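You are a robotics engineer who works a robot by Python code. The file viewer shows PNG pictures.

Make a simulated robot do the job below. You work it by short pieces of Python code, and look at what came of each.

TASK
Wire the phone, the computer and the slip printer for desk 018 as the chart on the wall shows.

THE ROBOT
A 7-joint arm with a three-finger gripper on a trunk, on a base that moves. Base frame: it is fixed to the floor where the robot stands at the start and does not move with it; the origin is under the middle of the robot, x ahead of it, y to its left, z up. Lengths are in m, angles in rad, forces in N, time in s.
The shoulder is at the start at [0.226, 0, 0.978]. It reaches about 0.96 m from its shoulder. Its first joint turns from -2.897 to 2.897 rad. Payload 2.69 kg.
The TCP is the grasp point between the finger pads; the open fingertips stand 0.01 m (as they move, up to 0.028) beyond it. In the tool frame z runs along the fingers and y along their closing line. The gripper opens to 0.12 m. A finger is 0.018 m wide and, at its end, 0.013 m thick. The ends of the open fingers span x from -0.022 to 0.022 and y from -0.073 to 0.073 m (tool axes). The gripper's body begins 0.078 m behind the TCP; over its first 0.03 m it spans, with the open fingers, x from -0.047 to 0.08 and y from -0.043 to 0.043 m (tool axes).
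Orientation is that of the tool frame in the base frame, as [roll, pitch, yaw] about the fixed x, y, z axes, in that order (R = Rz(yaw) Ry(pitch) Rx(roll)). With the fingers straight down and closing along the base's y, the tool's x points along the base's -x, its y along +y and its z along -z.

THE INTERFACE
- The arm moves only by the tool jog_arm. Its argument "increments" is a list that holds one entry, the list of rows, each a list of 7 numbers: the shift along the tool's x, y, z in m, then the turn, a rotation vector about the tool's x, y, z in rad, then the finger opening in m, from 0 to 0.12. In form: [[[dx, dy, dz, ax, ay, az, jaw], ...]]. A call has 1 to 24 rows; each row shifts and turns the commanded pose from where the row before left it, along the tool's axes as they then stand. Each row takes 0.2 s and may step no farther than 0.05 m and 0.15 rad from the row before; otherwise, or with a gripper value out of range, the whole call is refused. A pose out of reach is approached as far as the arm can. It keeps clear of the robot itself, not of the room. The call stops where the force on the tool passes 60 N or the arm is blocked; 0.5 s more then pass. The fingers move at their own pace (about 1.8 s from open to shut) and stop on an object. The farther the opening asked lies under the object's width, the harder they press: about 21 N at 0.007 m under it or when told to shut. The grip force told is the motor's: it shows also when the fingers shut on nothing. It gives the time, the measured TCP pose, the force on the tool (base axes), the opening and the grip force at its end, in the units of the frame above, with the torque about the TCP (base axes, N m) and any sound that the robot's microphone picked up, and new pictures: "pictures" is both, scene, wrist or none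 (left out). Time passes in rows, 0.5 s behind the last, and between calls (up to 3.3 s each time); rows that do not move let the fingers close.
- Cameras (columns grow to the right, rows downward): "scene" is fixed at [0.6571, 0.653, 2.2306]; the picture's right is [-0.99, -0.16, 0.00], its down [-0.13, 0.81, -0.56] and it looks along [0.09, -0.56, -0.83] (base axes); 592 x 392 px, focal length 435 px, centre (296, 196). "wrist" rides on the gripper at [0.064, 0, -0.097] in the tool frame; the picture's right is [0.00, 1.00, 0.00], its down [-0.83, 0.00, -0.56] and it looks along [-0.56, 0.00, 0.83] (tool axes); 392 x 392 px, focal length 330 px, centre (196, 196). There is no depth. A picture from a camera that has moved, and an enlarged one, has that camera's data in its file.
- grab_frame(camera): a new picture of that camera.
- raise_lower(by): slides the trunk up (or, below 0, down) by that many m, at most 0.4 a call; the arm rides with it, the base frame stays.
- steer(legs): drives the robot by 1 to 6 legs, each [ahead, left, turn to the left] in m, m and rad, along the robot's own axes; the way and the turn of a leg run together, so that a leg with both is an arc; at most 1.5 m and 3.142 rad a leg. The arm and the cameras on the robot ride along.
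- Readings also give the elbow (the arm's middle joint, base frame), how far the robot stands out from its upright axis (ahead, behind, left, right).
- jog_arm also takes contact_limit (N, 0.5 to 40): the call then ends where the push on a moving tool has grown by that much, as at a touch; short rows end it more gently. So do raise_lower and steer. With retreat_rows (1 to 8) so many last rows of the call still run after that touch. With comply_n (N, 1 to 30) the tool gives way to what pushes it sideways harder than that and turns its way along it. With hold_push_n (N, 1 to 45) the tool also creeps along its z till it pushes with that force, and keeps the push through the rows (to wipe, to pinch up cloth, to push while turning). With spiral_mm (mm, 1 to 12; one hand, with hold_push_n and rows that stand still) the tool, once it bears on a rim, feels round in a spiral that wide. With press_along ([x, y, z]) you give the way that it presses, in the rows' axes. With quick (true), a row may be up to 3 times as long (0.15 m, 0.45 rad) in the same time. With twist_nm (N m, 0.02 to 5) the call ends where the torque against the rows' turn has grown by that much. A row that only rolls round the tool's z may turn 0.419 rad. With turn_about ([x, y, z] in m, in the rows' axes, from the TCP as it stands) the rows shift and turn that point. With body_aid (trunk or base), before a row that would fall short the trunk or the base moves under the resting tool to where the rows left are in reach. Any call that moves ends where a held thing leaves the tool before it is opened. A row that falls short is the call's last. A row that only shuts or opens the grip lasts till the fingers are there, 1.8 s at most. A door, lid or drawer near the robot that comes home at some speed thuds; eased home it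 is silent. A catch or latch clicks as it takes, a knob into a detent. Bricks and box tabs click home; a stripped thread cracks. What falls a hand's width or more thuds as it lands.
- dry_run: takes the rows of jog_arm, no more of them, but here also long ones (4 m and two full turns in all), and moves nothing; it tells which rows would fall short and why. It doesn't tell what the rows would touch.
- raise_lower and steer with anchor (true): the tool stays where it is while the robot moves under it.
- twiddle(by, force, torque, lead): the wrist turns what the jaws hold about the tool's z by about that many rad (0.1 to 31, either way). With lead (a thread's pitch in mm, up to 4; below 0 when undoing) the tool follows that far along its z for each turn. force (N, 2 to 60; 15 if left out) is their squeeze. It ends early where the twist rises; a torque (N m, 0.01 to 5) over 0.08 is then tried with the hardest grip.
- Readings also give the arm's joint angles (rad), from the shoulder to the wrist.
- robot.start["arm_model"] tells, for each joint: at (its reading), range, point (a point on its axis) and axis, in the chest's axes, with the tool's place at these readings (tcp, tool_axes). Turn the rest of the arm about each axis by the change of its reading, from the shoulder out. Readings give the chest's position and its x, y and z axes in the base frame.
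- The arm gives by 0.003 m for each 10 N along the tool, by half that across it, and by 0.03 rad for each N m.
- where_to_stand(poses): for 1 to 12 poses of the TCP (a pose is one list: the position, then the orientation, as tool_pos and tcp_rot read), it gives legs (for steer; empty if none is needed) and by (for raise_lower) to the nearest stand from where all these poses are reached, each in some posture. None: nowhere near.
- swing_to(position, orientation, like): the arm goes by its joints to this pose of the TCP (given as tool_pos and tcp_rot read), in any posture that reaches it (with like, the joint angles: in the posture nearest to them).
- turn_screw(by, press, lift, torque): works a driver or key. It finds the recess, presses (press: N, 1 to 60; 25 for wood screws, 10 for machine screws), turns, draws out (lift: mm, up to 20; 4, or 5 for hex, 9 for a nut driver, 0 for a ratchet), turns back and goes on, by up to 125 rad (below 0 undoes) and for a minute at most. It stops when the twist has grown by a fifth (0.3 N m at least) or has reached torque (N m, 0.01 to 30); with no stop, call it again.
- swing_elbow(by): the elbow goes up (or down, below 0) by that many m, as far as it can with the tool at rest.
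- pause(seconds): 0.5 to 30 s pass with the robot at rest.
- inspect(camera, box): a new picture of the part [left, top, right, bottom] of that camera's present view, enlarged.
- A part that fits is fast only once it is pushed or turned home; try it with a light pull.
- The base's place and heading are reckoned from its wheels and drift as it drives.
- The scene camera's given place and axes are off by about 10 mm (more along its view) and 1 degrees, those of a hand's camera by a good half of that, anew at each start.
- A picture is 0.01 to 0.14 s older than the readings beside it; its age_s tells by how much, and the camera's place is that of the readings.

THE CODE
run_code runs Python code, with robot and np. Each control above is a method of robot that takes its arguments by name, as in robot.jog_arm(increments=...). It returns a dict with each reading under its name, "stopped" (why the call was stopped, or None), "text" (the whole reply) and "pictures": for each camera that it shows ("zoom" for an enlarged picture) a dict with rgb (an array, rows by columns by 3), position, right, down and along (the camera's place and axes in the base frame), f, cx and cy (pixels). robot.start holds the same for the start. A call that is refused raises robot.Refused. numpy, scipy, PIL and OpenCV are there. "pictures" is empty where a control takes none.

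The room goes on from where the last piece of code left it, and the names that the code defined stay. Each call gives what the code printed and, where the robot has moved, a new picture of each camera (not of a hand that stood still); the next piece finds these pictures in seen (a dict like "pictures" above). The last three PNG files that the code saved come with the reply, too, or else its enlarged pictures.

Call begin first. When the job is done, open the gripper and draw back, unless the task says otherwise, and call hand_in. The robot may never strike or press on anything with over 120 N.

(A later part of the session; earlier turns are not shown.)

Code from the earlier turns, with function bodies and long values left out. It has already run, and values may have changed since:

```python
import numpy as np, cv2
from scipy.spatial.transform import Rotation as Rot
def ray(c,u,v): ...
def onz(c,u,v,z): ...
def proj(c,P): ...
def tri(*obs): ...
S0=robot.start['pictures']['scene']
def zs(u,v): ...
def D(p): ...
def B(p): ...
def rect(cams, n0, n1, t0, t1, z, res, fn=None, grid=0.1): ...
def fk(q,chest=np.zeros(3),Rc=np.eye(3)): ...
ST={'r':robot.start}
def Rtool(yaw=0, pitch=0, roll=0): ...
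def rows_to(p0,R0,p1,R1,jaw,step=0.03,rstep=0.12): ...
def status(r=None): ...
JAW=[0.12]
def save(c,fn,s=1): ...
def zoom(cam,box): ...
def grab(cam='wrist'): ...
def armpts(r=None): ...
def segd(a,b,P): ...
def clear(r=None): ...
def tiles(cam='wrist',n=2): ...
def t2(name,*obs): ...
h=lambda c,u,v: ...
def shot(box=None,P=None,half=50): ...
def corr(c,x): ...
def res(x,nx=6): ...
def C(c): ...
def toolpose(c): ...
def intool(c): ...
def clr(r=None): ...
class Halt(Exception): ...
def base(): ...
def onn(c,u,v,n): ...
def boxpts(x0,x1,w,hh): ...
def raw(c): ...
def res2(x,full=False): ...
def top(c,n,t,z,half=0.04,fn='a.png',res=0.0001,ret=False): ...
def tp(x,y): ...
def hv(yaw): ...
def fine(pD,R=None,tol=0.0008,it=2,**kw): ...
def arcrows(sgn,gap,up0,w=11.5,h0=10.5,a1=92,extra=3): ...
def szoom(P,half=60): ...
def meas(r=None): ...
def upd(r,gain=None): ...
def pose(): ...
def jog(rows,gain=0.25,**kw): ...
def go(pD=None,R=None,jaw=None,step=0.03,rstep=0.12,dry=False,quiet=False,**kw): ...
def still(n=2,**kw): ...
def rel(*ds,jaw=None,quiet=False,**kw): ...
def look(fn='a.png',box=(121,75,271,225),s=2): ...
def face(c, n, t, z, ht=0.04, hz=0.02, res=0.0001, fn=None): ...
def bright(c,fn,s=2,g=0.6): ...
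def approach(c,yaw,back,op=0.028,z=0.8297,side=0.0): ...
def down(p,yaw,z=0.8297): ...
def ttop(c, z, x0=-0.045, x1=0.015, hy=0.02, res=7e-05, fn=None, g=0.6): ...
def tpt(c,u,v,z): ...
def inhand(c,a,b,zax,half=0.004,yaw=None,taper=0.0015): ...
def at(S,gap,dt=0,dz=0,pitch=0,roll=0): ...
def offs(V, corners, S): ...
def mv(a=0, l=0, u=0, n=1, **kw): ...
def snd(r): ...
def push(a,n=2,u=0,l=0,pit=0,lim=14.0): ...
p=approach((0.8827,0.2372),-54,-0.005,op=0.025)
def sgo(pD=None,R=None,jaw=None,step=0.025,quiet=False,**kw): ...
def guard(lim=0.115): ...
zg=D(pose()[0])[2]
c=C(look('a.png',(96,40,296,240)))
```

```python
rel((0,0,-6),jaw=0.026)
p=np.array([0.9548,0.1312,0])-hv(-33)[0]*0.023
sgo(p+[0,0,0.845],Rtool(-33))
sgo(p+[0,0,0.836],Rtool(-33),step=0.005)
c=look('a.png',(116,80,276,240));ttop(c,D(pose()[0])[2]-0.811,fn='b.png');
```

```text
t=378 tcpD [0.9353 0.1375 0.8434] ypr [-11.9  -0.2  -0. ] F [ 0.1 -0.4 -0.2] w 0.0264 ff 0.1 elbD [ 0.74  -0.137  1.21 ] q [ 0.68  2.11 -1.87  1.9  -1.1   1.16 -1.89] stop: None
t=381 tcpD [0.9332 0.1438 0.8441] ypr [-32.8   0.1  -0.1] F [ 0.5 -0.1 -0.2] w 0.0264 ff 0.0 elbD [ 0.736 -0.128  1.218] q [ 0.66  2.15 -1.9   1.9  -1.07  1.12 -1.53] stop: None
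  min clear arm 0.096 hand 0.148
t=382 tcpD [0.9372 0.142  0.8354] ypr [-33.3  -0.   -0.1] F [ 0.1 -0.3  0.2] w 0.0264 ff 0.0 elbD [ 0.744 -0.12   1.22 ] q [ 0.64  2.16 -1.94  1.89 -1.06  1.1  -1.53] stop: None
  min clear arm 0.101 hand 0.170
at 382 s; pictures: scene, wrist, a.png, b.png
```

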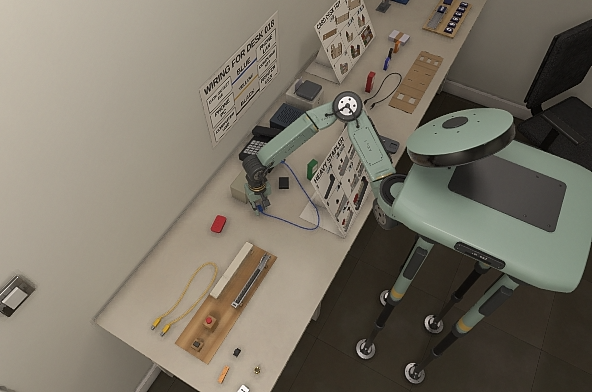

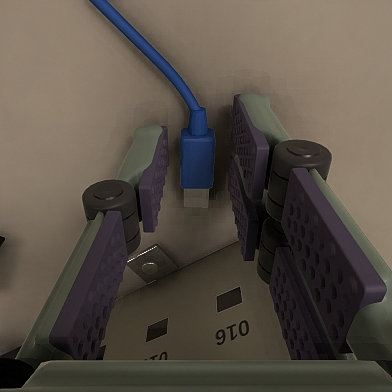

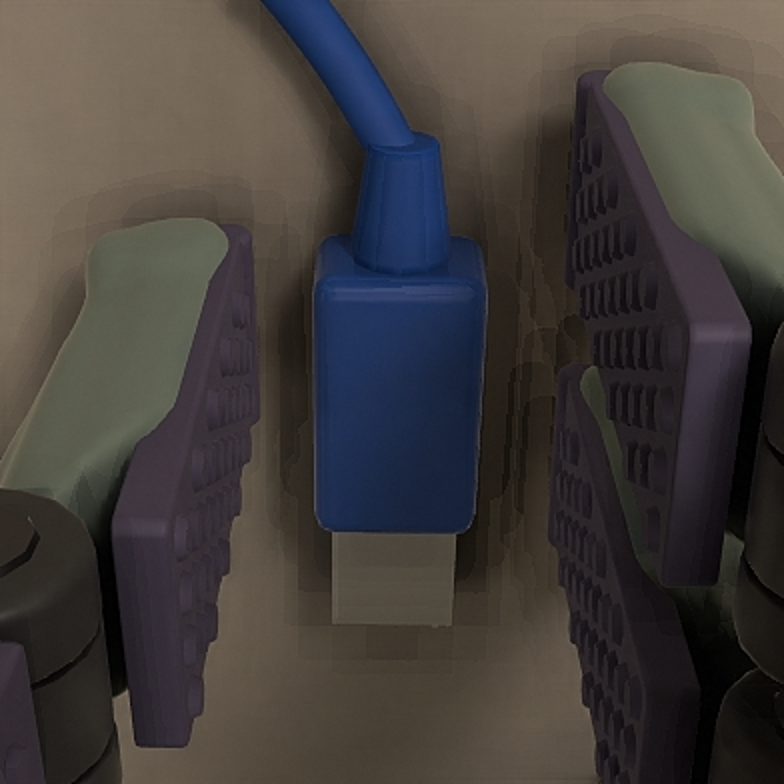

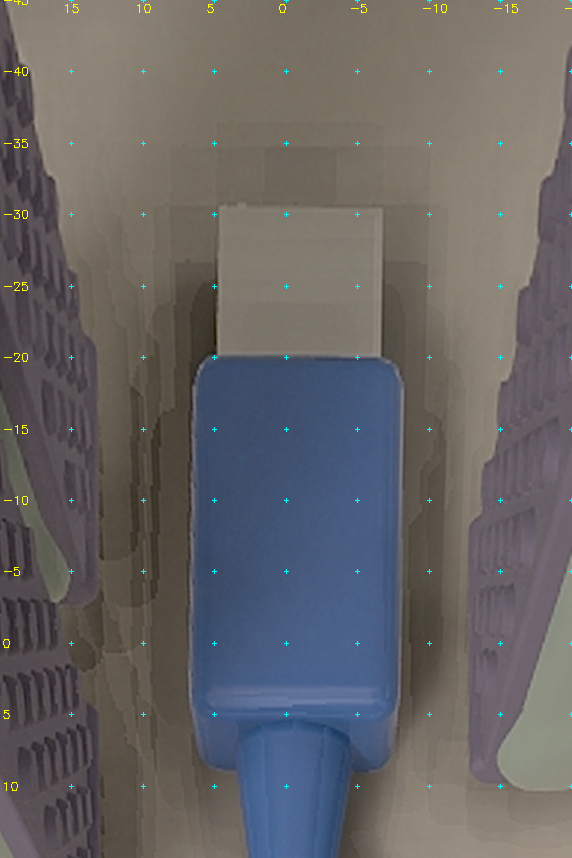

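```python
rel((3,-0.8,2.5),(0,0,3),contact_limit=4.0)
rel((0,0,0),jaw=0.004);still(3);status();clear();zg=D(toolpose(grab())[0])[2];print(zg,D(pose()[0]))
p=D(pose()[0])
sgo([0.93,0.135,0.865],Rtool(-15),step=0.012);still(2)
G=zoom('wrist',(156,135,244,223));bright(G,'b.png',2)
ttop(G,zg-0.811,fn='a.png');
```

```text
t=383 tcpD [0.9356 0.1442 0.8315] ypr [-33.3  -0.   -0.2] F [ 0.5  0.3 -0.6] w 0.0264 ff 0.0 elbD [ 0.746 -0.129  1.206] q [ 0.65  2.1  -1.9   1.9  -1.12  1.13 -1.49] stop: None
t=384 tcpD [0.9346 0.1439 0.8296] ypr [-33.3  -0.   -0.2] F [ 0.4  0.6 -0.1] w 0.0151 ff 19.4 elbD [ 0.75  -0.134  1.206] q [ 0.65  2.1  -1.9   1.9  -1.12  1.13 -1.49] stop: None
t=384 tcpD [0.9346 0.1439 0.8296] ypr [-33.3  -0.   -0.2] F [ 0.9  0.2 -0.1] w 0.0151 ff 19.7 elbD [ 0.75  -0.134  1.206] q [ 0.65  2.1  -1.9   1.9  -1.12  1.13 -1.49] stop: None
axis-to-sign: upper 0.124 fore 0.100 hand 0.178 cam 0.178
0.8306950512841519 [0.9346 0.1433 0.8303]
t=387 tcpD [0.9281 0.1356 0.8643] ypr [-15.    0.2   0.1] F [ 0.3  0.4 -0.2] w 0.0151 ff 18.9 elbD [ 0.733 -0.151  1.209] q [ 0.73  2.11 -1.79  1.92 -1.11  1.21 -1.82] stop: None
  min clear arm 0.093 hand 0.135
at 387 s; pictures: scene, wrist, b.png, a.png
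```

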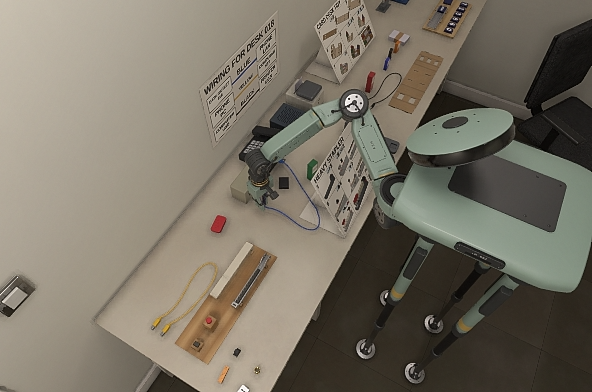

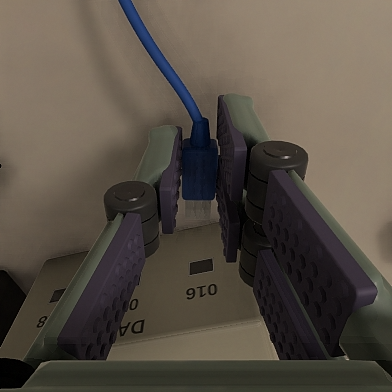

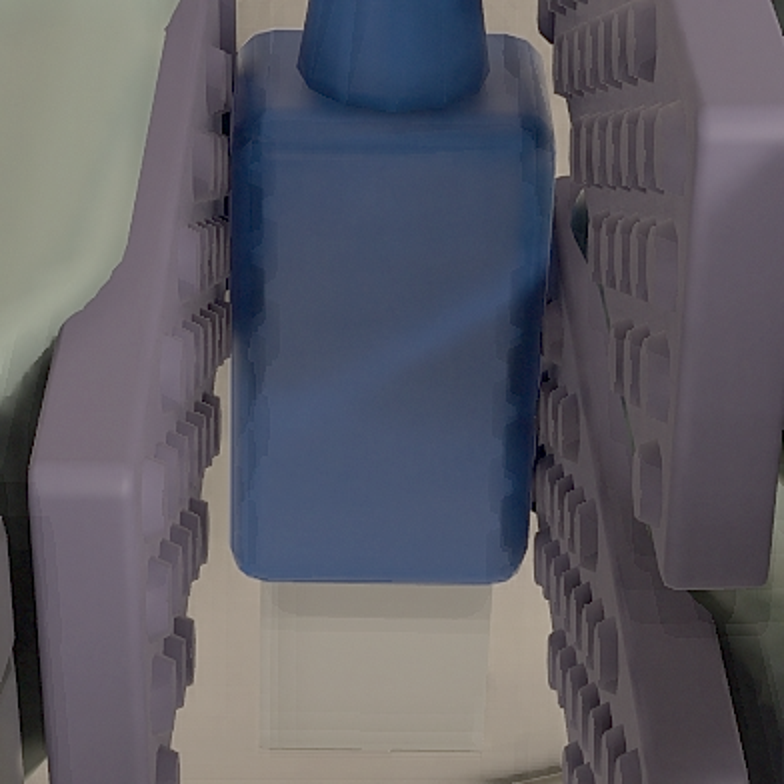

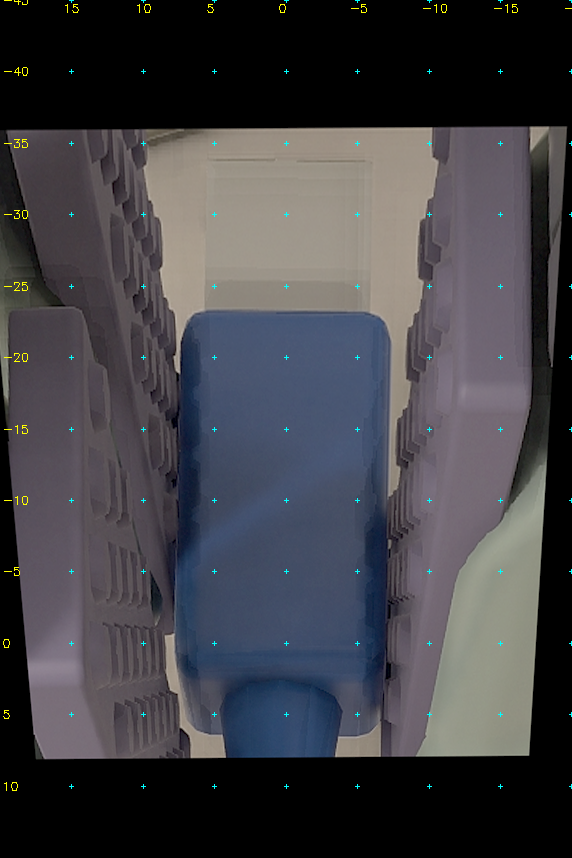

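```python
TIP,YH=inhand(G,(260/2,749/2),(487/2,751/2),0.0247,yaw=-0.7)
S018=np.array([0.9985,0.0352,0.838])
p,R=at(S018,0.012);print(p)
sgo(p+[-0.005,0,0.003],R,step=0.015)
sgo(p,R,step=0.012);still(2)
z=szoom([0.87,0.03,0.82],60);save(z,'a.png',1.5)
V=zoom('wrist',(146,165,246,265));bright(V,'b.png',2)
```

```text
nose edge mid [-34.5761  -0.1005  20.7   ] width 11.890894982433995 yaw -0.253943649466544
[0.9504 0.034  0.8627]
t=393 tcpD [0.9435 0.0352 0.8652] ypr [ 1.8 -0.1 -0. ] F [-0.4  0.  -0.1] w 0.0151 ff 19.0 elbD [ 0.689 -0.191  1.22 ] q [ 0.92  2.15 -1.83  1.9  -1.06  1.18 -2.36] stop: None
  min clear arm 0.089 hand 0.126
t=394 tcpD [0.9505 0.0322 0.8621] ypr [ 1.8 -0.2 -0. ] F [ 0.7 -0.6  0. ] w 0.0151 ff 19.4 elbD [ 0.695 -0.192  1.214] q [ 0.91  2.13 -1.83  1.87 -1.08  1.2  -2.37] stop: None
  min clear arm 0.106 hand 0.135
at 394 s; pictures: scene, wrist, a.png, b.png
```

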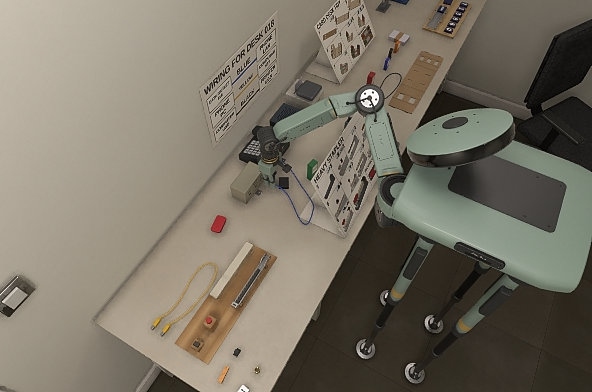

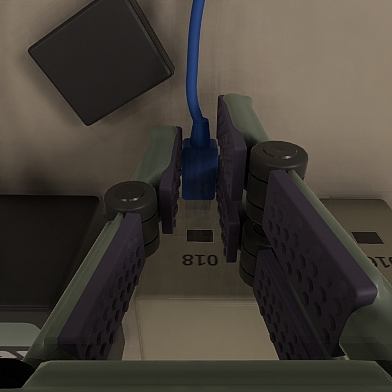

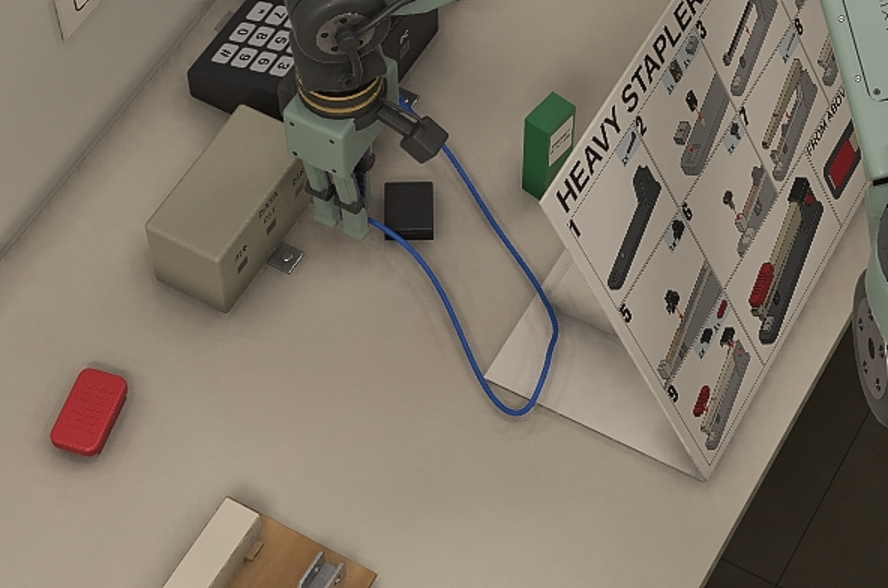

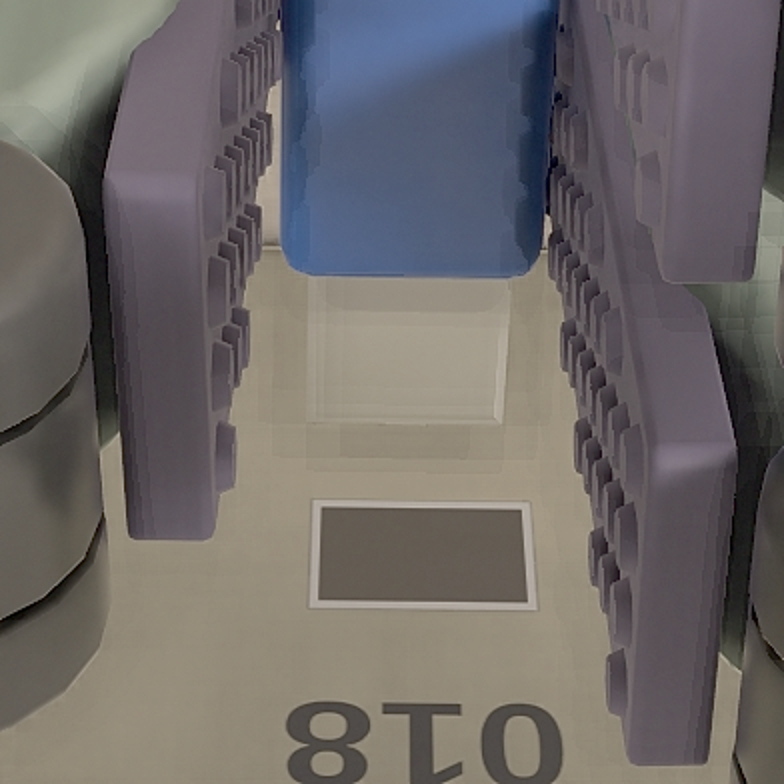

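```python
offs(V,np.array([(311,499),(533,500),(538,611),(307,609)])/2,S018)
```

```text
outer size 14.426261686453332 14.211901323267446 10.737996779030643 dz of ends -0.5899739044846752 -0.4442970264602053
by n [0.9985 0.0359 0.8387] ahead 11.0 left 1.2 up 1.1
by z [0.9991 0.036  0.838 ] ahead 11.5 left 1.3 up 0.4
tool by camera [0.9516 0.0335 0.8624] by reading [0.9504 0.0323 0.8622] cmd [0.9505 0.0336 0.8626]
at 394 s; pictures: none, as the robot has not moved
```

```python
mv(9,1.2,0.5,n=2);guard(0.125);still(1)
V=zoom('wrist',(161,185,231,255));bright(V,'b.png',2)
```

```text
t=395 tcpD [0.9597 0.0327 0.8638] ypr [ 1.8 -0.1 -0. ] F [ 0.6 -1.2 -0.5] w 0.0151 ff 19.5 elbD [ 0.701 -0.199  1.196] q [ 0.91  2.06 -1.79  1.84 -1.13  1.26 -2.35] stop: None
at 396 s; pictures: scene, wrist, b.png
```

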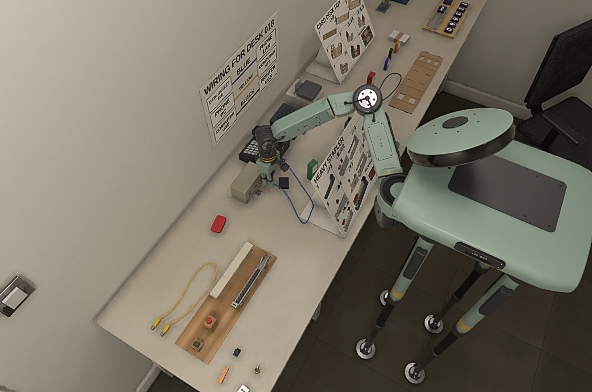

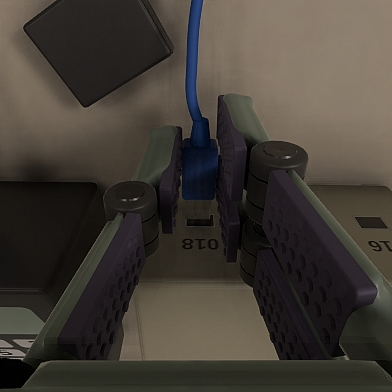

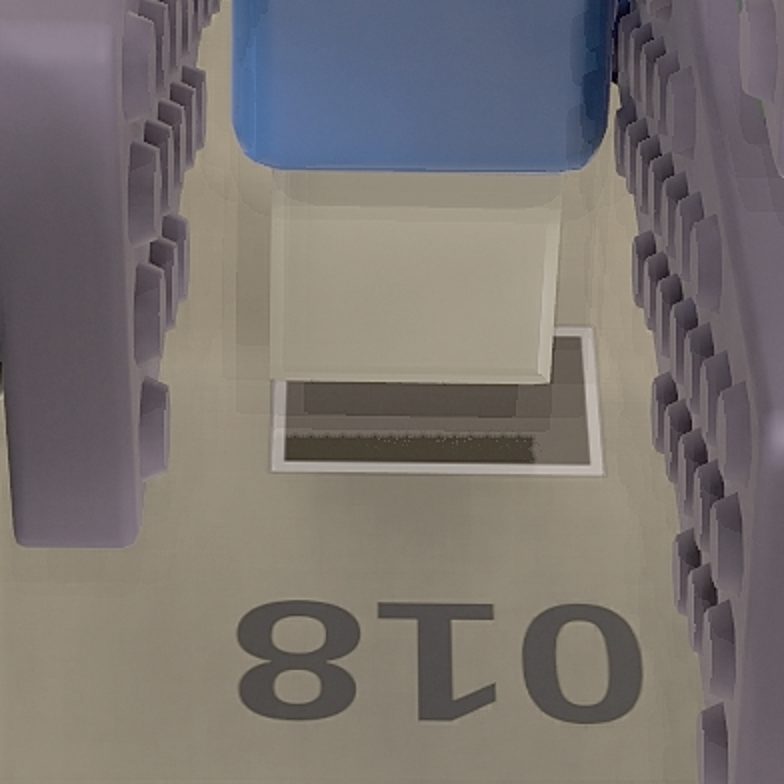

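```python
offs(V,np.array([(276,326),(593,327),(605,476),(271,473)])/2,S018)
mv(2.5,1.3,0,n=1);guard(0.125);still(1)
V=zoom('wrist',(161,175,231,245));bright(V,'b.png',2)
```

```text
outer size 13.859383955719037 13.830062391465662 10.261679883158672 dz of ends -0.6165268576225902 -0.4389299211547959
by n [0.9985 0.0355 0.8409] ahead 0.9 left 1.0 up 2.0
by z [1.0008 0.0356 0.838 ] ahead 3.2 left 1.1 up -0.9
tool by camera [0.9616 0.0336 0.8637] by reading [0.96   0.0326 0.8638] cmd [0.9599 0.0328 0.864 ]
t=397 tcpD [0.9627 0.0355 0.8641] ypr [ 1.8 -0.1 -0. ] F [-0.  -0.5  0. ] w 0.0151 ff 19.5 elbD [ 0.702 -0.187  1.21 ] q [ 0.88  2.13 -1.85  1.83 -1.06  1.2  -2.39] stop: None
at 397 s; pictures: scene, wrist, b.png
```

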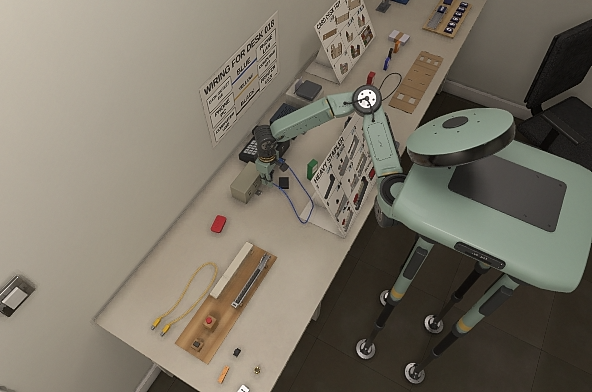

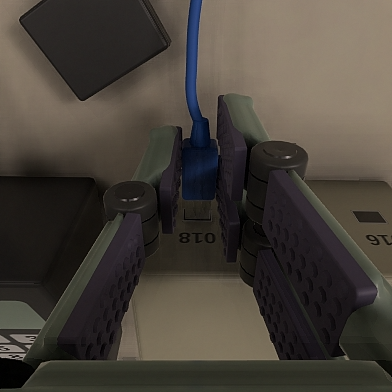

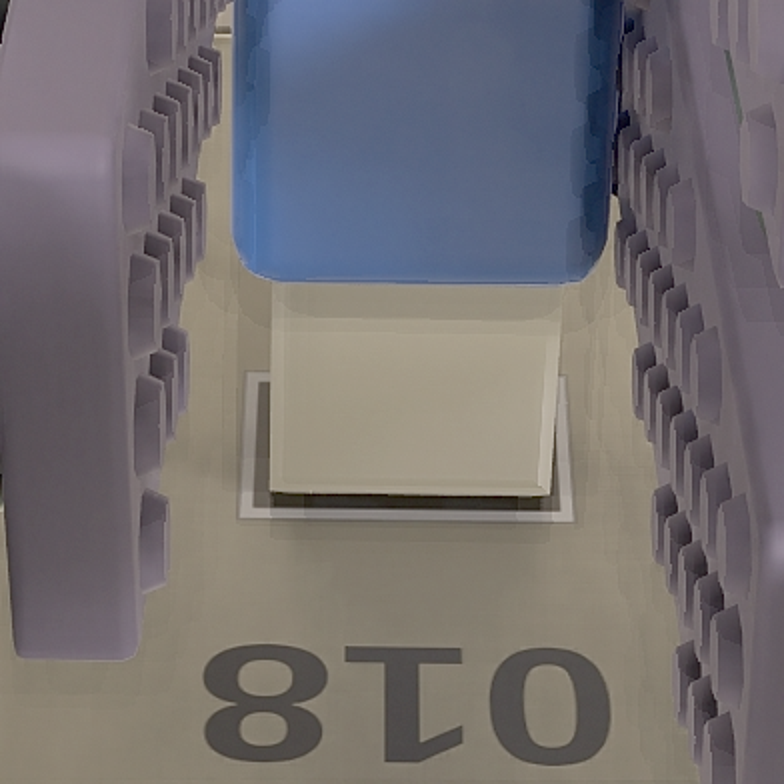

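```python
r=push(5,n=2,u=-0.7,lim=10);guard(0.125)
V=zoom('wrist',(156,155,236,235));bright(V,'a.png',1.5)
if not r['stopped']:
    r=push(5,n=2,lim=12);guard(0.125)
    V=zoom('wrist',(156,155,236,235));bright(V,'b.png',1.5)
```

```text
t=398 tcpD [0.9668 0.0353 0.8641] ypr [ 1.8 -0.3 -0. ] F [-2.3  0.3 -0.2] w 0.0151 ff 19.6 elbD [ 0.706 -0.192  1.202] q [ 0.88  2.08 -1.81  1.81 -1.1   1.25 -2.37] stop: None
axis-to-sign: upper 0.140 fore 0.102 hand 0.206 cam 0.155
torque [0.03, 0.07, 0.0]
t=399 tcpD [0.9704 0.0339 0.8631] ypr [ 1.8 -0.5  0. ] F [-6.8  0.3  0.1] w 0.0151 ff 19.4 elbD [ 0.707 -0.182  1.21 ] q [ 0.86  2.11 -1.85  1.79 -1.07  1.22 -2.4 ] stop: None
axis-to-sign: upper 0.146 fore 0.109 hand 0.211 cam 0.159
torque [0.1, 0.15, -0.01]
at 399 s; pictures: scene, wrist, a.png, b.png
```

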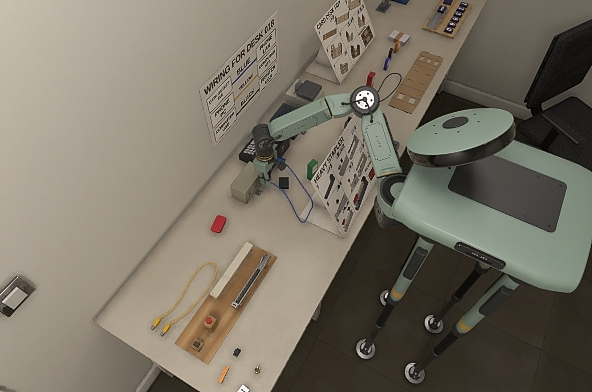

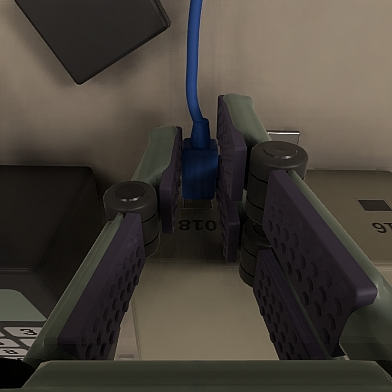

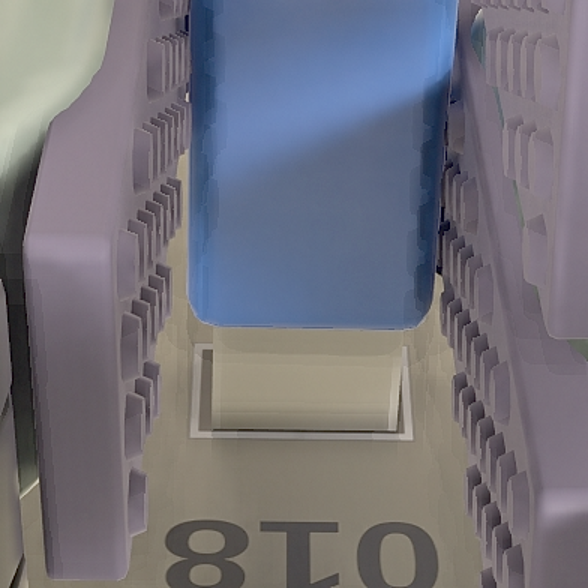

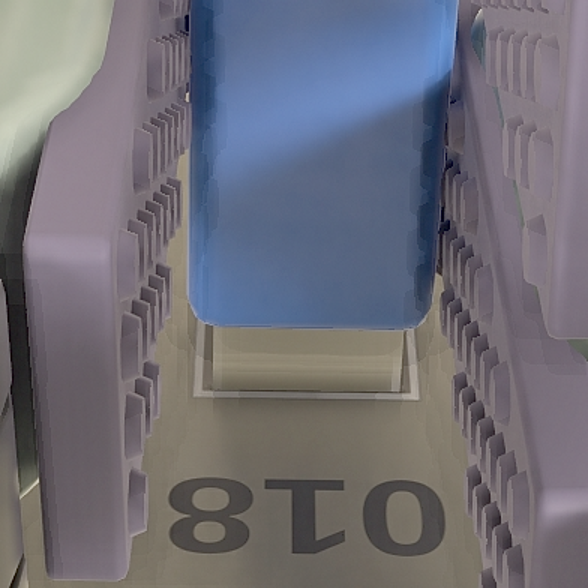

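```python
def Fd(): return D(ST['r']['wrist_force'])
def seat(fmax=17,steps=4):
    snap=False
    for k in range(steps):
        F=Fd();r=push(2.5 if snap else 4,n=2,l=float(np.clip(F[1]*0.12,-0.5,0.5)),u=float(np.clip(F[2]*0.12,-0.5,0.5)),pit=0.25,lim=12)
        was=snap;snap=snap or 'heard' in r['text']
        guard(0.125)
        if was or -Fd()[0]>fmax+5 or (snap and -Fd()[0]>fmax-3): break
    return snap
print(seat())
V=zoom('wrist',(156,155,236,235));bright(V,'b.png',1.5)
```

```text
t=400 tcpD [0.9735 0.0352 0.864 ] ypr [ 1.8 -0.6 -0.4] F [-12.6  -2.2   0.7] w 0.0151 ff 19.9 elbD [ 0.714 -0.191  1.19 ] q [ 0.87  2.05 -1.81  1.78 -1.12  1.28 -2.37] stop: None
axis-to-sign: upper 0.132 fore 0.100 hand 0.213 cam 0.161
torque [0.04, 0.25, -0.01]
t=402 tcpD [0.9765 0.0363 0.8631] ypr [ 1.9 -0.3 -0.3] F [-13.1  -1.   -2.1] w 0.0151 ff 19.6 elbD [ 0.713 -0.184  1.204] q [ 0.85  2.1  -1.86  1.77 -1.08  1.23 -2.4 ] stop: None
axis-to-sign: upper 0.142 fore 0.108 hand 0.215 cam 0.164
SOUND ['heard: snap']
torque [0.12, 0.3, 0.01]
True
at 402 s; pictures: scene, wrist, b.png
```

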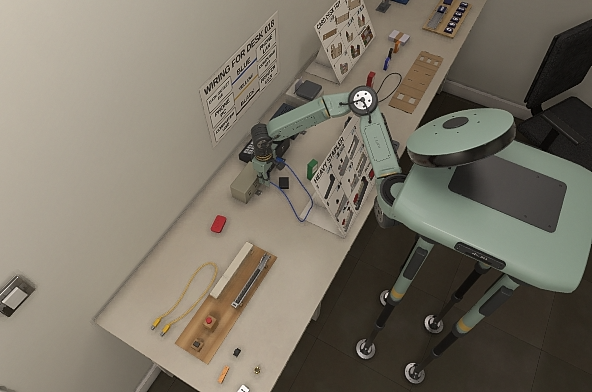

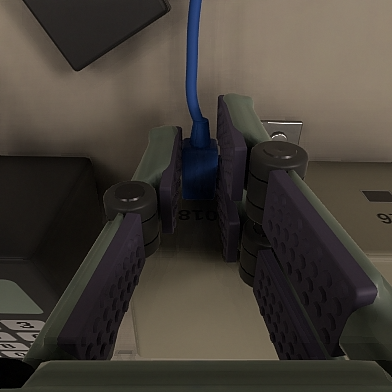

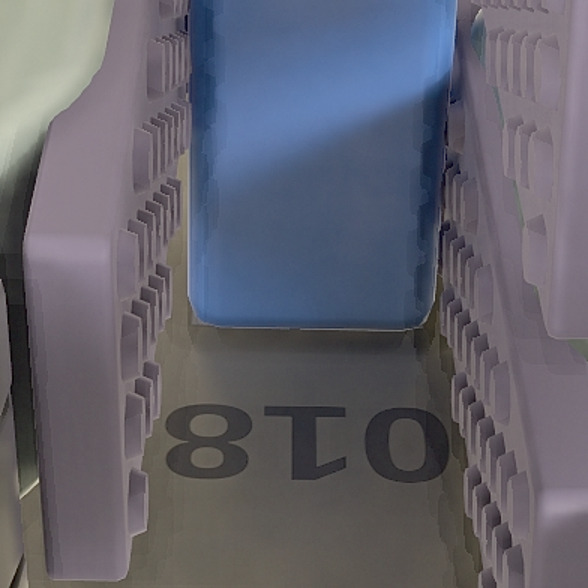

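```python
def tug_release(op=0.03):
    for k in range(8):
        F=Fd()
        if F[0]>2.5: break
        r=rel((float(np.clip((3.8-F[0])*0.25,0.8,3)),0,0),quiet=True);snd(r);guard(0.11);still(3);print('F',Fd(),D(ST['r']['tool_pos']))
    V=zoom('wrist',(156,155,236,235));bright(V,'a.png',1.5)
    r=rel((-1,0,0),quiet=True);snd(r)
    r=rel((0,0,0),jaw=op,quiet=True);snd(r)
    r=rel((3,0,-5),(4,0,-25));snd(r);guard(0.125)
    V=zoom('wrist',(126,70,276,220));bright(V,'b.png',1.5)
tug_release()
sgo([0.95,0.05,0.97],Rtool(0))
```

```text
F [-8.4102  0.8482 -0.5   ] [0.9765 0.0362 0.8628]
F [ 1.9664  1.8956 -0.7   ] [0.9759 0.0348 0.8635]
F [ 3.5707  0.1417 -0.8   ] [0.9758 0.0349 0.8634]
t=408 tcpD [0.968  0.0364 0.893 ] ypr [ 1.9  0.6 -0.3] F [ 0.1 -0.7  0. ] w 0.0301 ff 0.1 elbD [ 0.704 -0.204  1.185] q [ 0.92  2.02 -1.68  1.8  -1.17  1.37 -2.34] stop: None
t=410 tcpD [0.9537 0.0476 0.9715] ypr [-0.1  0.3  0.2] F [ 0.7 -0.2 -0.8] w 0.0301 ff 0.0 elbD [ 0.694 -0.207  1.196] q [ 0.95  2.04 -1.49  1.78 -1.09  1.54 -2.28] stop: None
  min clear arm 0.123 hand 0.110
at 410 s; pictures: scene, wrist, a.png, b.png
```

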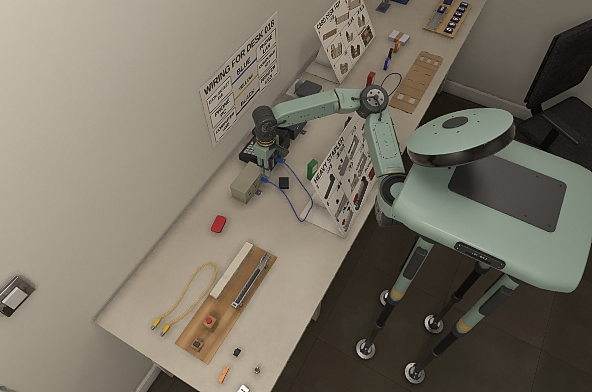

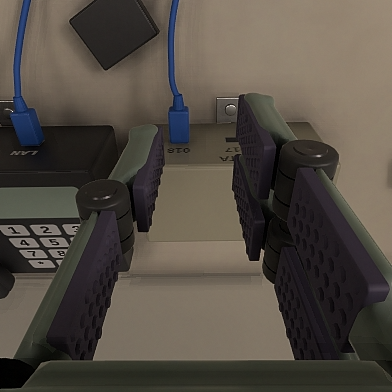

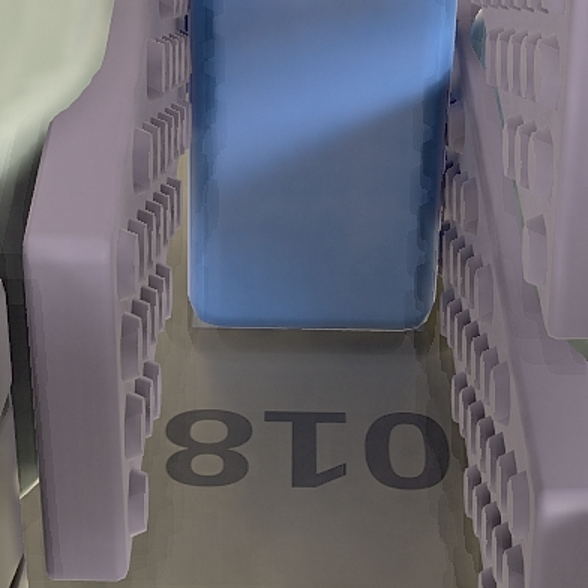

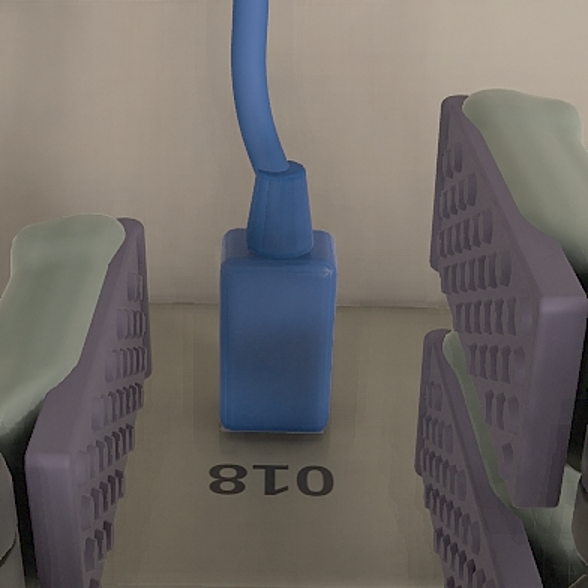

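```python
sgo([0.92,0.14,1.08],Rtool(-30),jaw=0.07)
upd(robot.swing_elbow(by=0.1));clear()
r=upd(robot.steer(legs=[[0,0.47,0]]));status();clear();print(base())
sgo([0.96,0.48,1.0],Rtool(-110))
sgo([0.96,0.43,0.91],Rtool(-180));still(2)
c=C(grab())
top(c,0.96,0.44,0.802,half=0.08,res=0.0002)
```

```text
t=415 tcpD [0.9199 0.1403 1.0796] ypr [-30.1   0.1   0.3] F [-0.7  0.3 -0.3] w 0.0699 ff 0.0 elbD [ 0.711 -0.146  1.239] q [ 0.77  2.16 -1.33  1.65 -0.95  1.72 -1.59] stop: None
  min clear arm 0.124 hand 0.110
axis-to-sign: upper 0.163 fore 0.180 hand 0.164 cam 0.172
t=419 tcpD [0.9136 0.613  1.081 ] ypr [-29.7  -0.    0.1] F [-0.1  0.3  0.2] w 0.0699 ff 0.1 elbD [0.706 0.324 1.242] q [ 0.77  2.16 -1.33  1.65 -0.95  1.72 -1.6 ] stop: None
axis-to-sign: upper 0.289 fore 0.289 hand 0.535 cam 0.572
[0.2435 0.4905 1.2924]
t=422 tcpD [0.9576 0.4786 1.0001] ypr [-110.     0.1    0. ] F [ 0.9 -0.3 -0.4] w 0.0699 ff 0.1 elbD [0.684 0.251 1.182] q [ 0.98  1.99 -1.4   1.68 -1.13  1.68 -0.44] stop: None
  min clear arm 0.205 hand 0.425
t=425 tcpD [0.959  0.4281 0.9098] ypr [-179.8    0.1   -0.1] F [-0.6  1.  -0.8] w 0.0699 ff 0.0 elbD [0.667 0.218 1.145] q [ 1.08  1.89 -1.54  1.77 -1.25  1.54  0.71] stop: None
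  min clear arm 0.170 hand 0.383
at 425 s; pictures: scene, wrist, a.png
```

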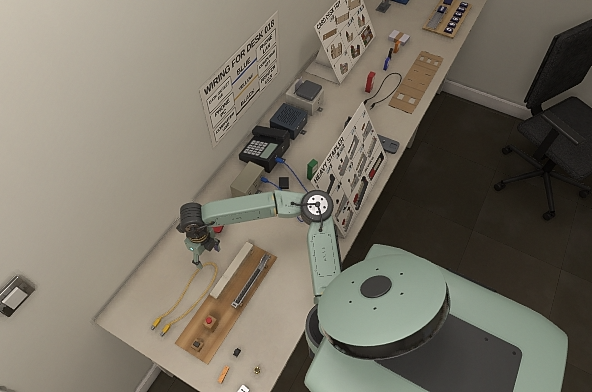

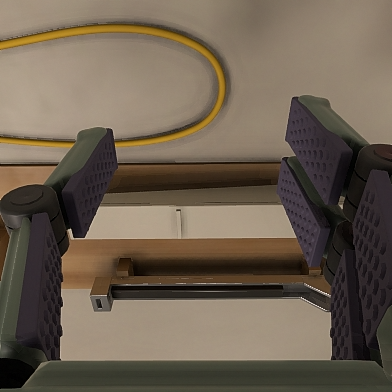

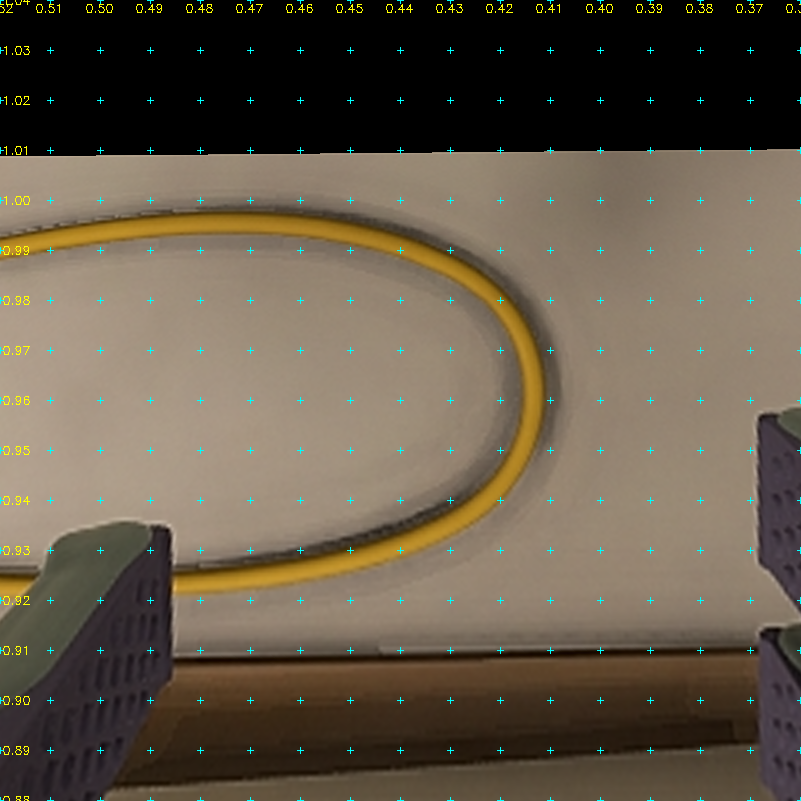

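```python
p=np.array([0.9605,0.4145,0])
sgo(p+[0,0,0.86],Rtool(-180),jaw=0.028)
go(p+[0,0,0.838],Rtool(-180),step=0.008)
look('a.png',(96,50,296,250))
r=rel(*[(0,0,1.5)]*9,contact_limit=4.0)
rel((0,0,0.3))
rel((0,0,0),jaw=0.0);still(2);status()
look('b.png',(96,50,296,250));
```

```text
t=427 tcpD [0.96   0.4147 0.8601] ypr [-179.9    0.2   -0.1] F [ 0.6 -0.1 -1.1] w 0.028 ff 0.1 elbD [0.663 0.208 1.121] q [ 1.1   1.83 -1.61  1.8  -1.32  1.47  0.7 ] stop: None
  min clear arm 0.154 hand 0.371
t=428 tcpD [0.9617 0.4157 0.8377] ypr [-179.8    0.2   -0.1] F [-0.  -0.2  0.3] w 0.028 ff 0.1 elbD [0.667 0.208 1.114] q [ 1.09  1.8  -1.65  1.8  -1.35  1.44  0.71] stop: None
t=430 tcpD [0.962  0.4147 0.8276] ypr [-179.8    0.1   -0.1] F [-0.1 -0.1  0.5] w 0.028 ff 0.1 elbD [0.669 0.207 1.108] q [ 1.08  1.79 -1.66  1.8  -1.37  1.43  0.71] stop: stopped in row 9: the force on the tool changed by as much as was asked; the commanded pose now lies on the row's line, as far along as the tool got
t=431 tcpD [0.9618 0.4151 0.8276] ypr [-179.9   -0.    -0. ] F [ 1.5 -0.7  2. ] w 0.0286 ff 0.7 elbD [0.669 0.207 1.108] q [ 1.08  1.79 -1.66  1.8  -1.37  1.43  0.71] stop: None
t=432 tcpD [0.9621 0.4159 0.8263] ypr [-179.9   -0.    -0. ] F [-0.1 -0.5 -0.3] w 0.0043 ff 20.9 elbD [0.669 0.207 1.108] q [ 1.09  1.79 -1.67  1.8  -1.37  1.43  0.71] stop: None
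t=432 tcpD [0.9621 0.4158 0.8263] ypr [-179.9   -0.    -0. ] F [ 0.2 -0.6  0.2] w 0.0043 ff 22.0 elbD [0.669 0.207 1.108] q [ 1.09  1.79 -1.67  1.8  -1.37  1.43  0.71] stop: None
at 433 s; pictures: scene, wrist, a.png, b.png
```

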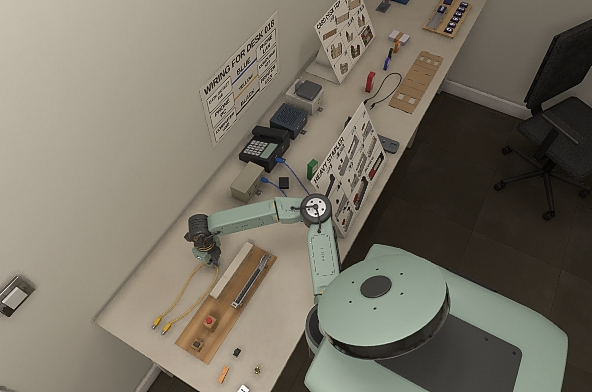

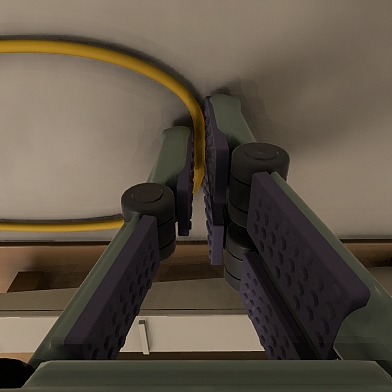

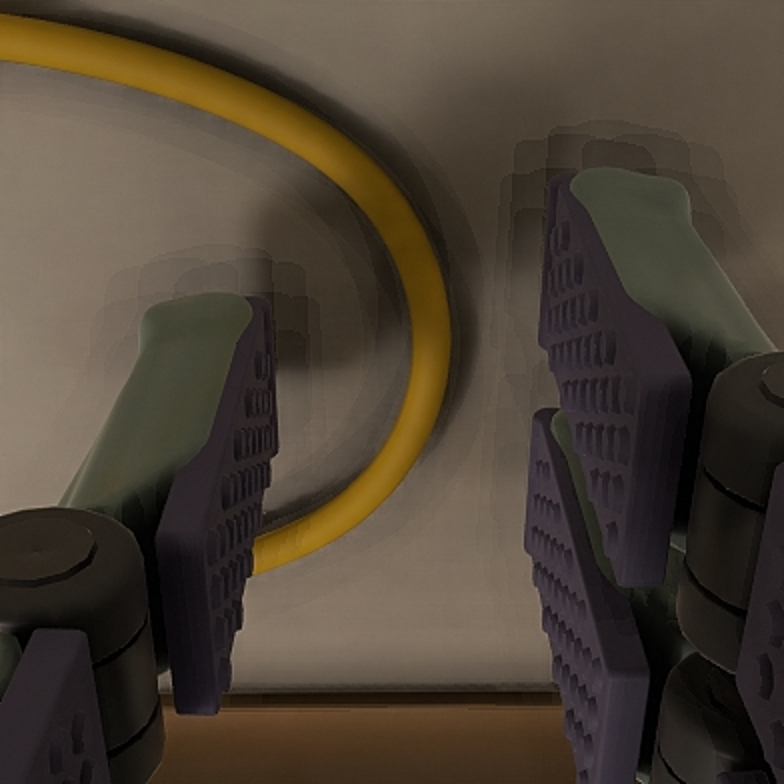

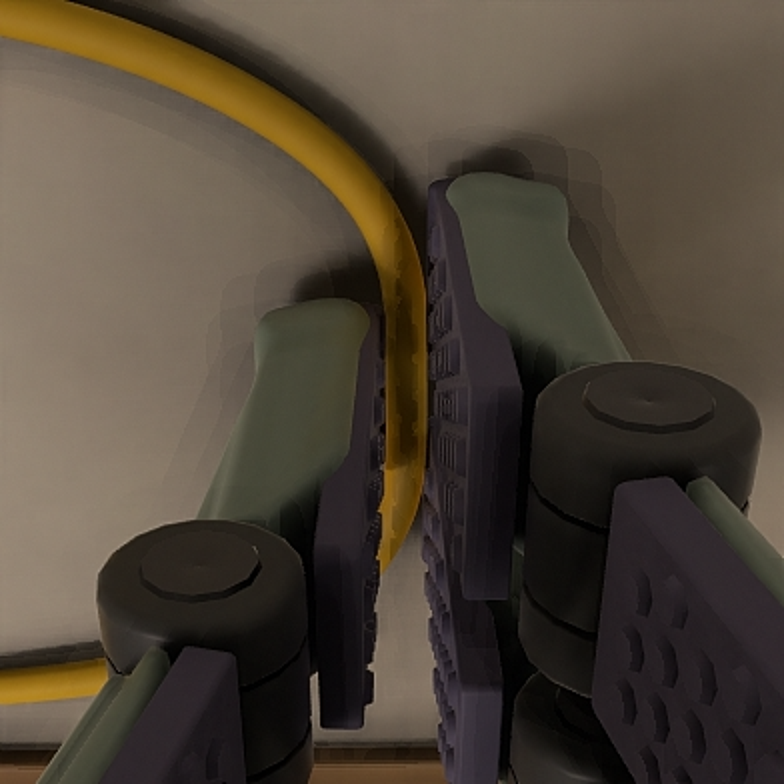

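```python
sgo([0.968,0.45,0.93],Rtool(-180),step=0.012)
sgo([0.975,0.54,1.04],Rtool(-180),step=0.015)
sgo([0.975,0.65,1.12],Rtool(-180,-10),step=0.015)
sgo([0.965,0.68,1.18],Rtool(-180,-20),step=0.012)
z=szoom([0.97,0.62,0.95],80);save(z,'a.png',1.5)
go([0.92,0.62,1.28],Rtool(-180,-35),dry=True)
```

```text
t=440 tcpD [0.9691 0.45   0.9289] ypr [-179.9    0.1   -0. ] F [-0.2  0.3 -0.3] w 0.0035 ff 21.1 elbD [0.679 0.231 1.156] q [ 1.02  1.92 -1.52  1.73 -1.22  1.56  0.74] stop: None
  min clear arm 0.146 hand 0.372
t=443 tcpD [0.9755 0.5421 1.04  ] ypr [-179.9    0.1   -0.1] F [ 0.1  0.3 -1.1] w 0.0037 ff 20.3 elbD [0.724 0.298 1.198] q [ 0.8   2.03 -1.39  1.54 -1.11  1.75  0.85] stop: None
  min clear arm 0.180 hand 0.406
t=446 tcpD [0.9749 0.6463 1.1195] ypr [-179.9   -9.9   -0.1] F [ 0.  -0.3 -1. ] w 0.0039 ff 21.2 elbD [0.751 0.367 1.216] q [ 0.56  2.08 -1.25  1.44 -1.23  1.82  1.03] stop: None
  min clear arm 0.240 hand 0.491
t=447 tcpD [0.9636 0.6811 1.1786] ypr [179.9 -19.9   0.1] F [ 0.7 -0.8  0.1] w 0.0034 ff 20.2 elbD [0.746 0.391 1.239] q [ 0.5   2.14 -1.16  1.45 -1.33  1.84  1.1 ] stop: None
  min clear arm 0.306 hand 0.590
every row is in reach
at 448 s; pictures: scene, wrist, a.png
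```

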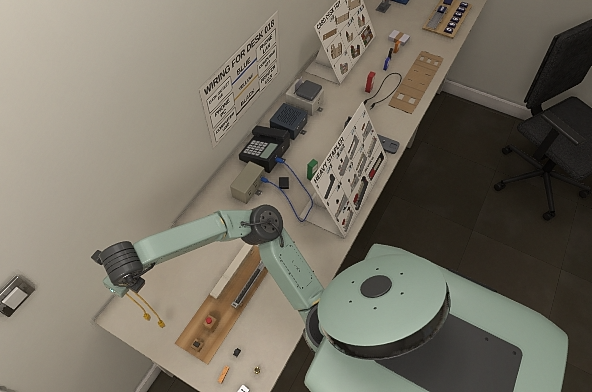

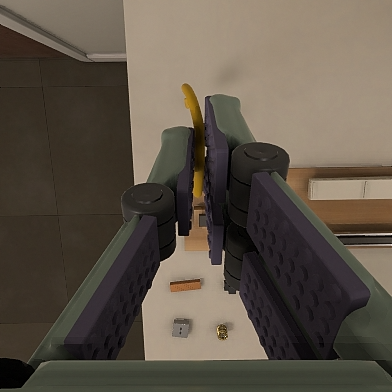

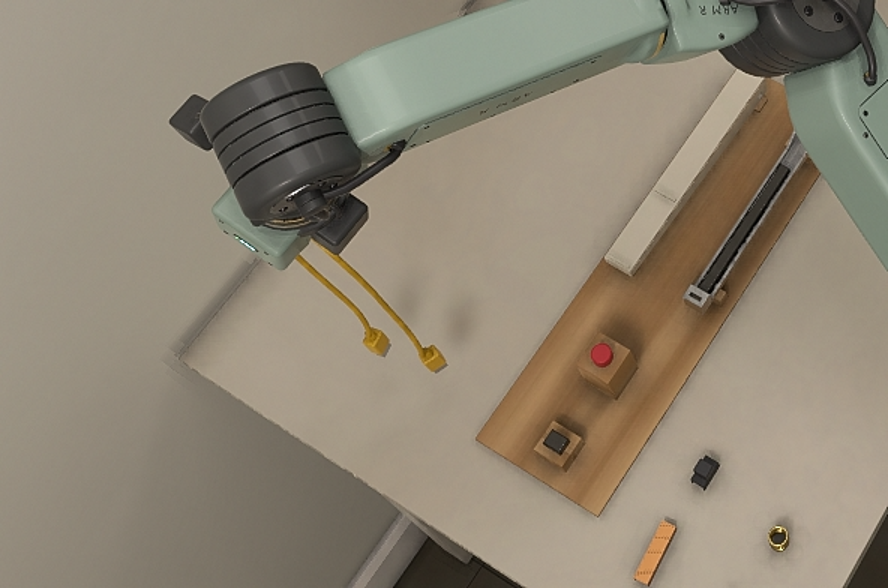

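```python
sgo([0.96,0.67,1.24],Rtool(-180,-30),step=0.012)
sgo([0.925,0.60,1.29],Rtool(-180,-36),step=0.012);still(5)
for uv in [(505,150),(499,186),(549,216),(443,90),(520,113)]: print(D(onz(S0,*uv,0)))
z=szoom([0.93,0.60,1.05],80);save(z,'a.png',1.5)
print(base())
```

```text
t=452 tcpD [0.96   0.67   1.2395] ypr [-179.9  -30.3    0.1] F [-0.8 -0.6 -1.2] w 0.0034 ff 20.6 elbD [0.733 0.385 1.247] q [ 0.52  2.16 -1.02  1.46 -1.49  1.89  1.08] stop: None
  min clear arm 0.336 hand 0.624
t=455 tcpD [0.9257 0.602  1.2886] ypr [-179.9  -36.     0.2] F [ 0.3 -0.8 -0.5] w 0.0034 ff 20.7 elbD [0.704 0.334 1.252] q [ 0.72  2.17 -0.81  1.56 -1.48  1.94  1.03] stop: None
  min clear arm 0.305 hand 0.572
[ 0.1083 -1.4991  0.    ]
[ 0.0652 -1.1831  0.    ]
[-0.2551 -1.1092  0.    ]
[ 0.6596 -1.857   0.    ]
[ 0.1036 -1.8976  0.    ]
[0.2436 0.49   1.2924]
at 456 s; pictures: scene, wrist, a.png
```

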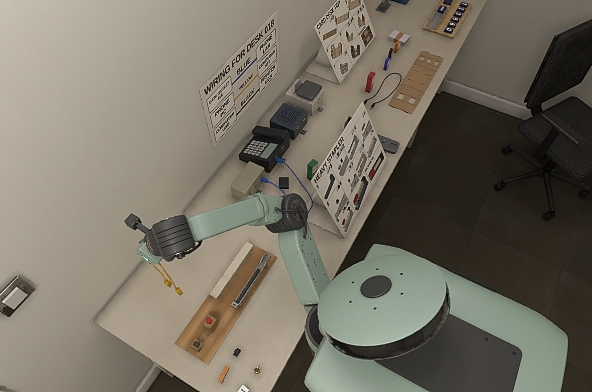

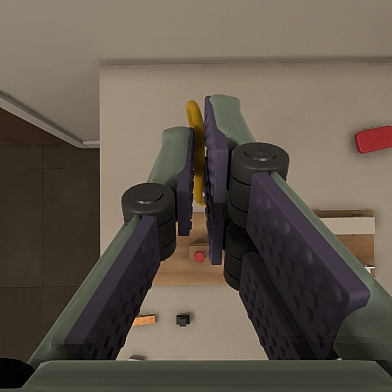

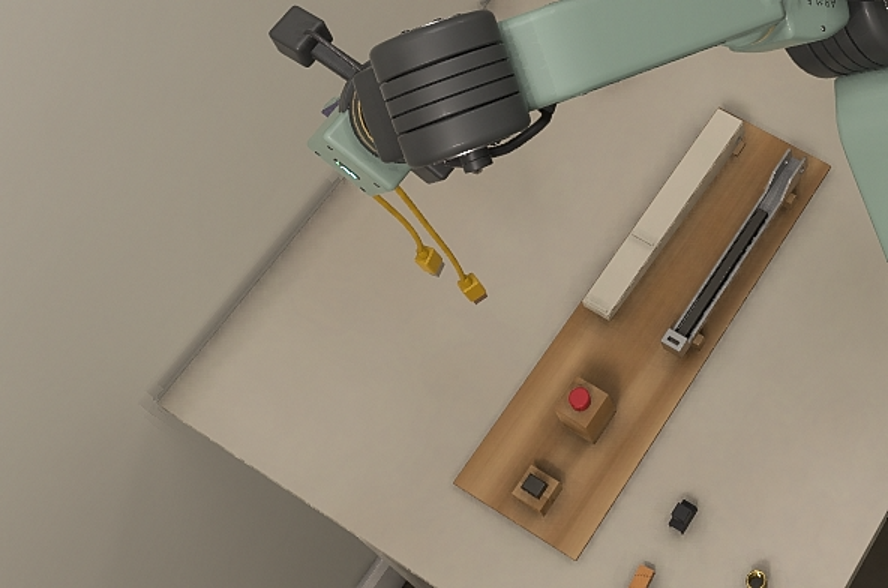

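```python
r=upd(robot.steer(legs=[[0,-0.42,0]]));status();clear();print(base());snd(r)
z=szoom([0.93,0.18,1.0],80);save(z,'a.png',1.5)
```

```text
t=463 tcpD [0.9299 0.1961 1.2893] ypr [-179.6  -36.1    0.2] F [ 0.3 -0.3  0.1] w 0.0034 ff 20.6 elbD [ 0.708 -0.071  1.257] q [ 0.72  2.17 -0.81  1.56 -1.48  1.94  1.03] stop: None
axis-to-sign: upper 0.173 fore 0.194 hand 0.294 cam 0.407
[0.2469 0.0828 1.6362]
at 463 s; pictures: scene, wrist, a.png
```

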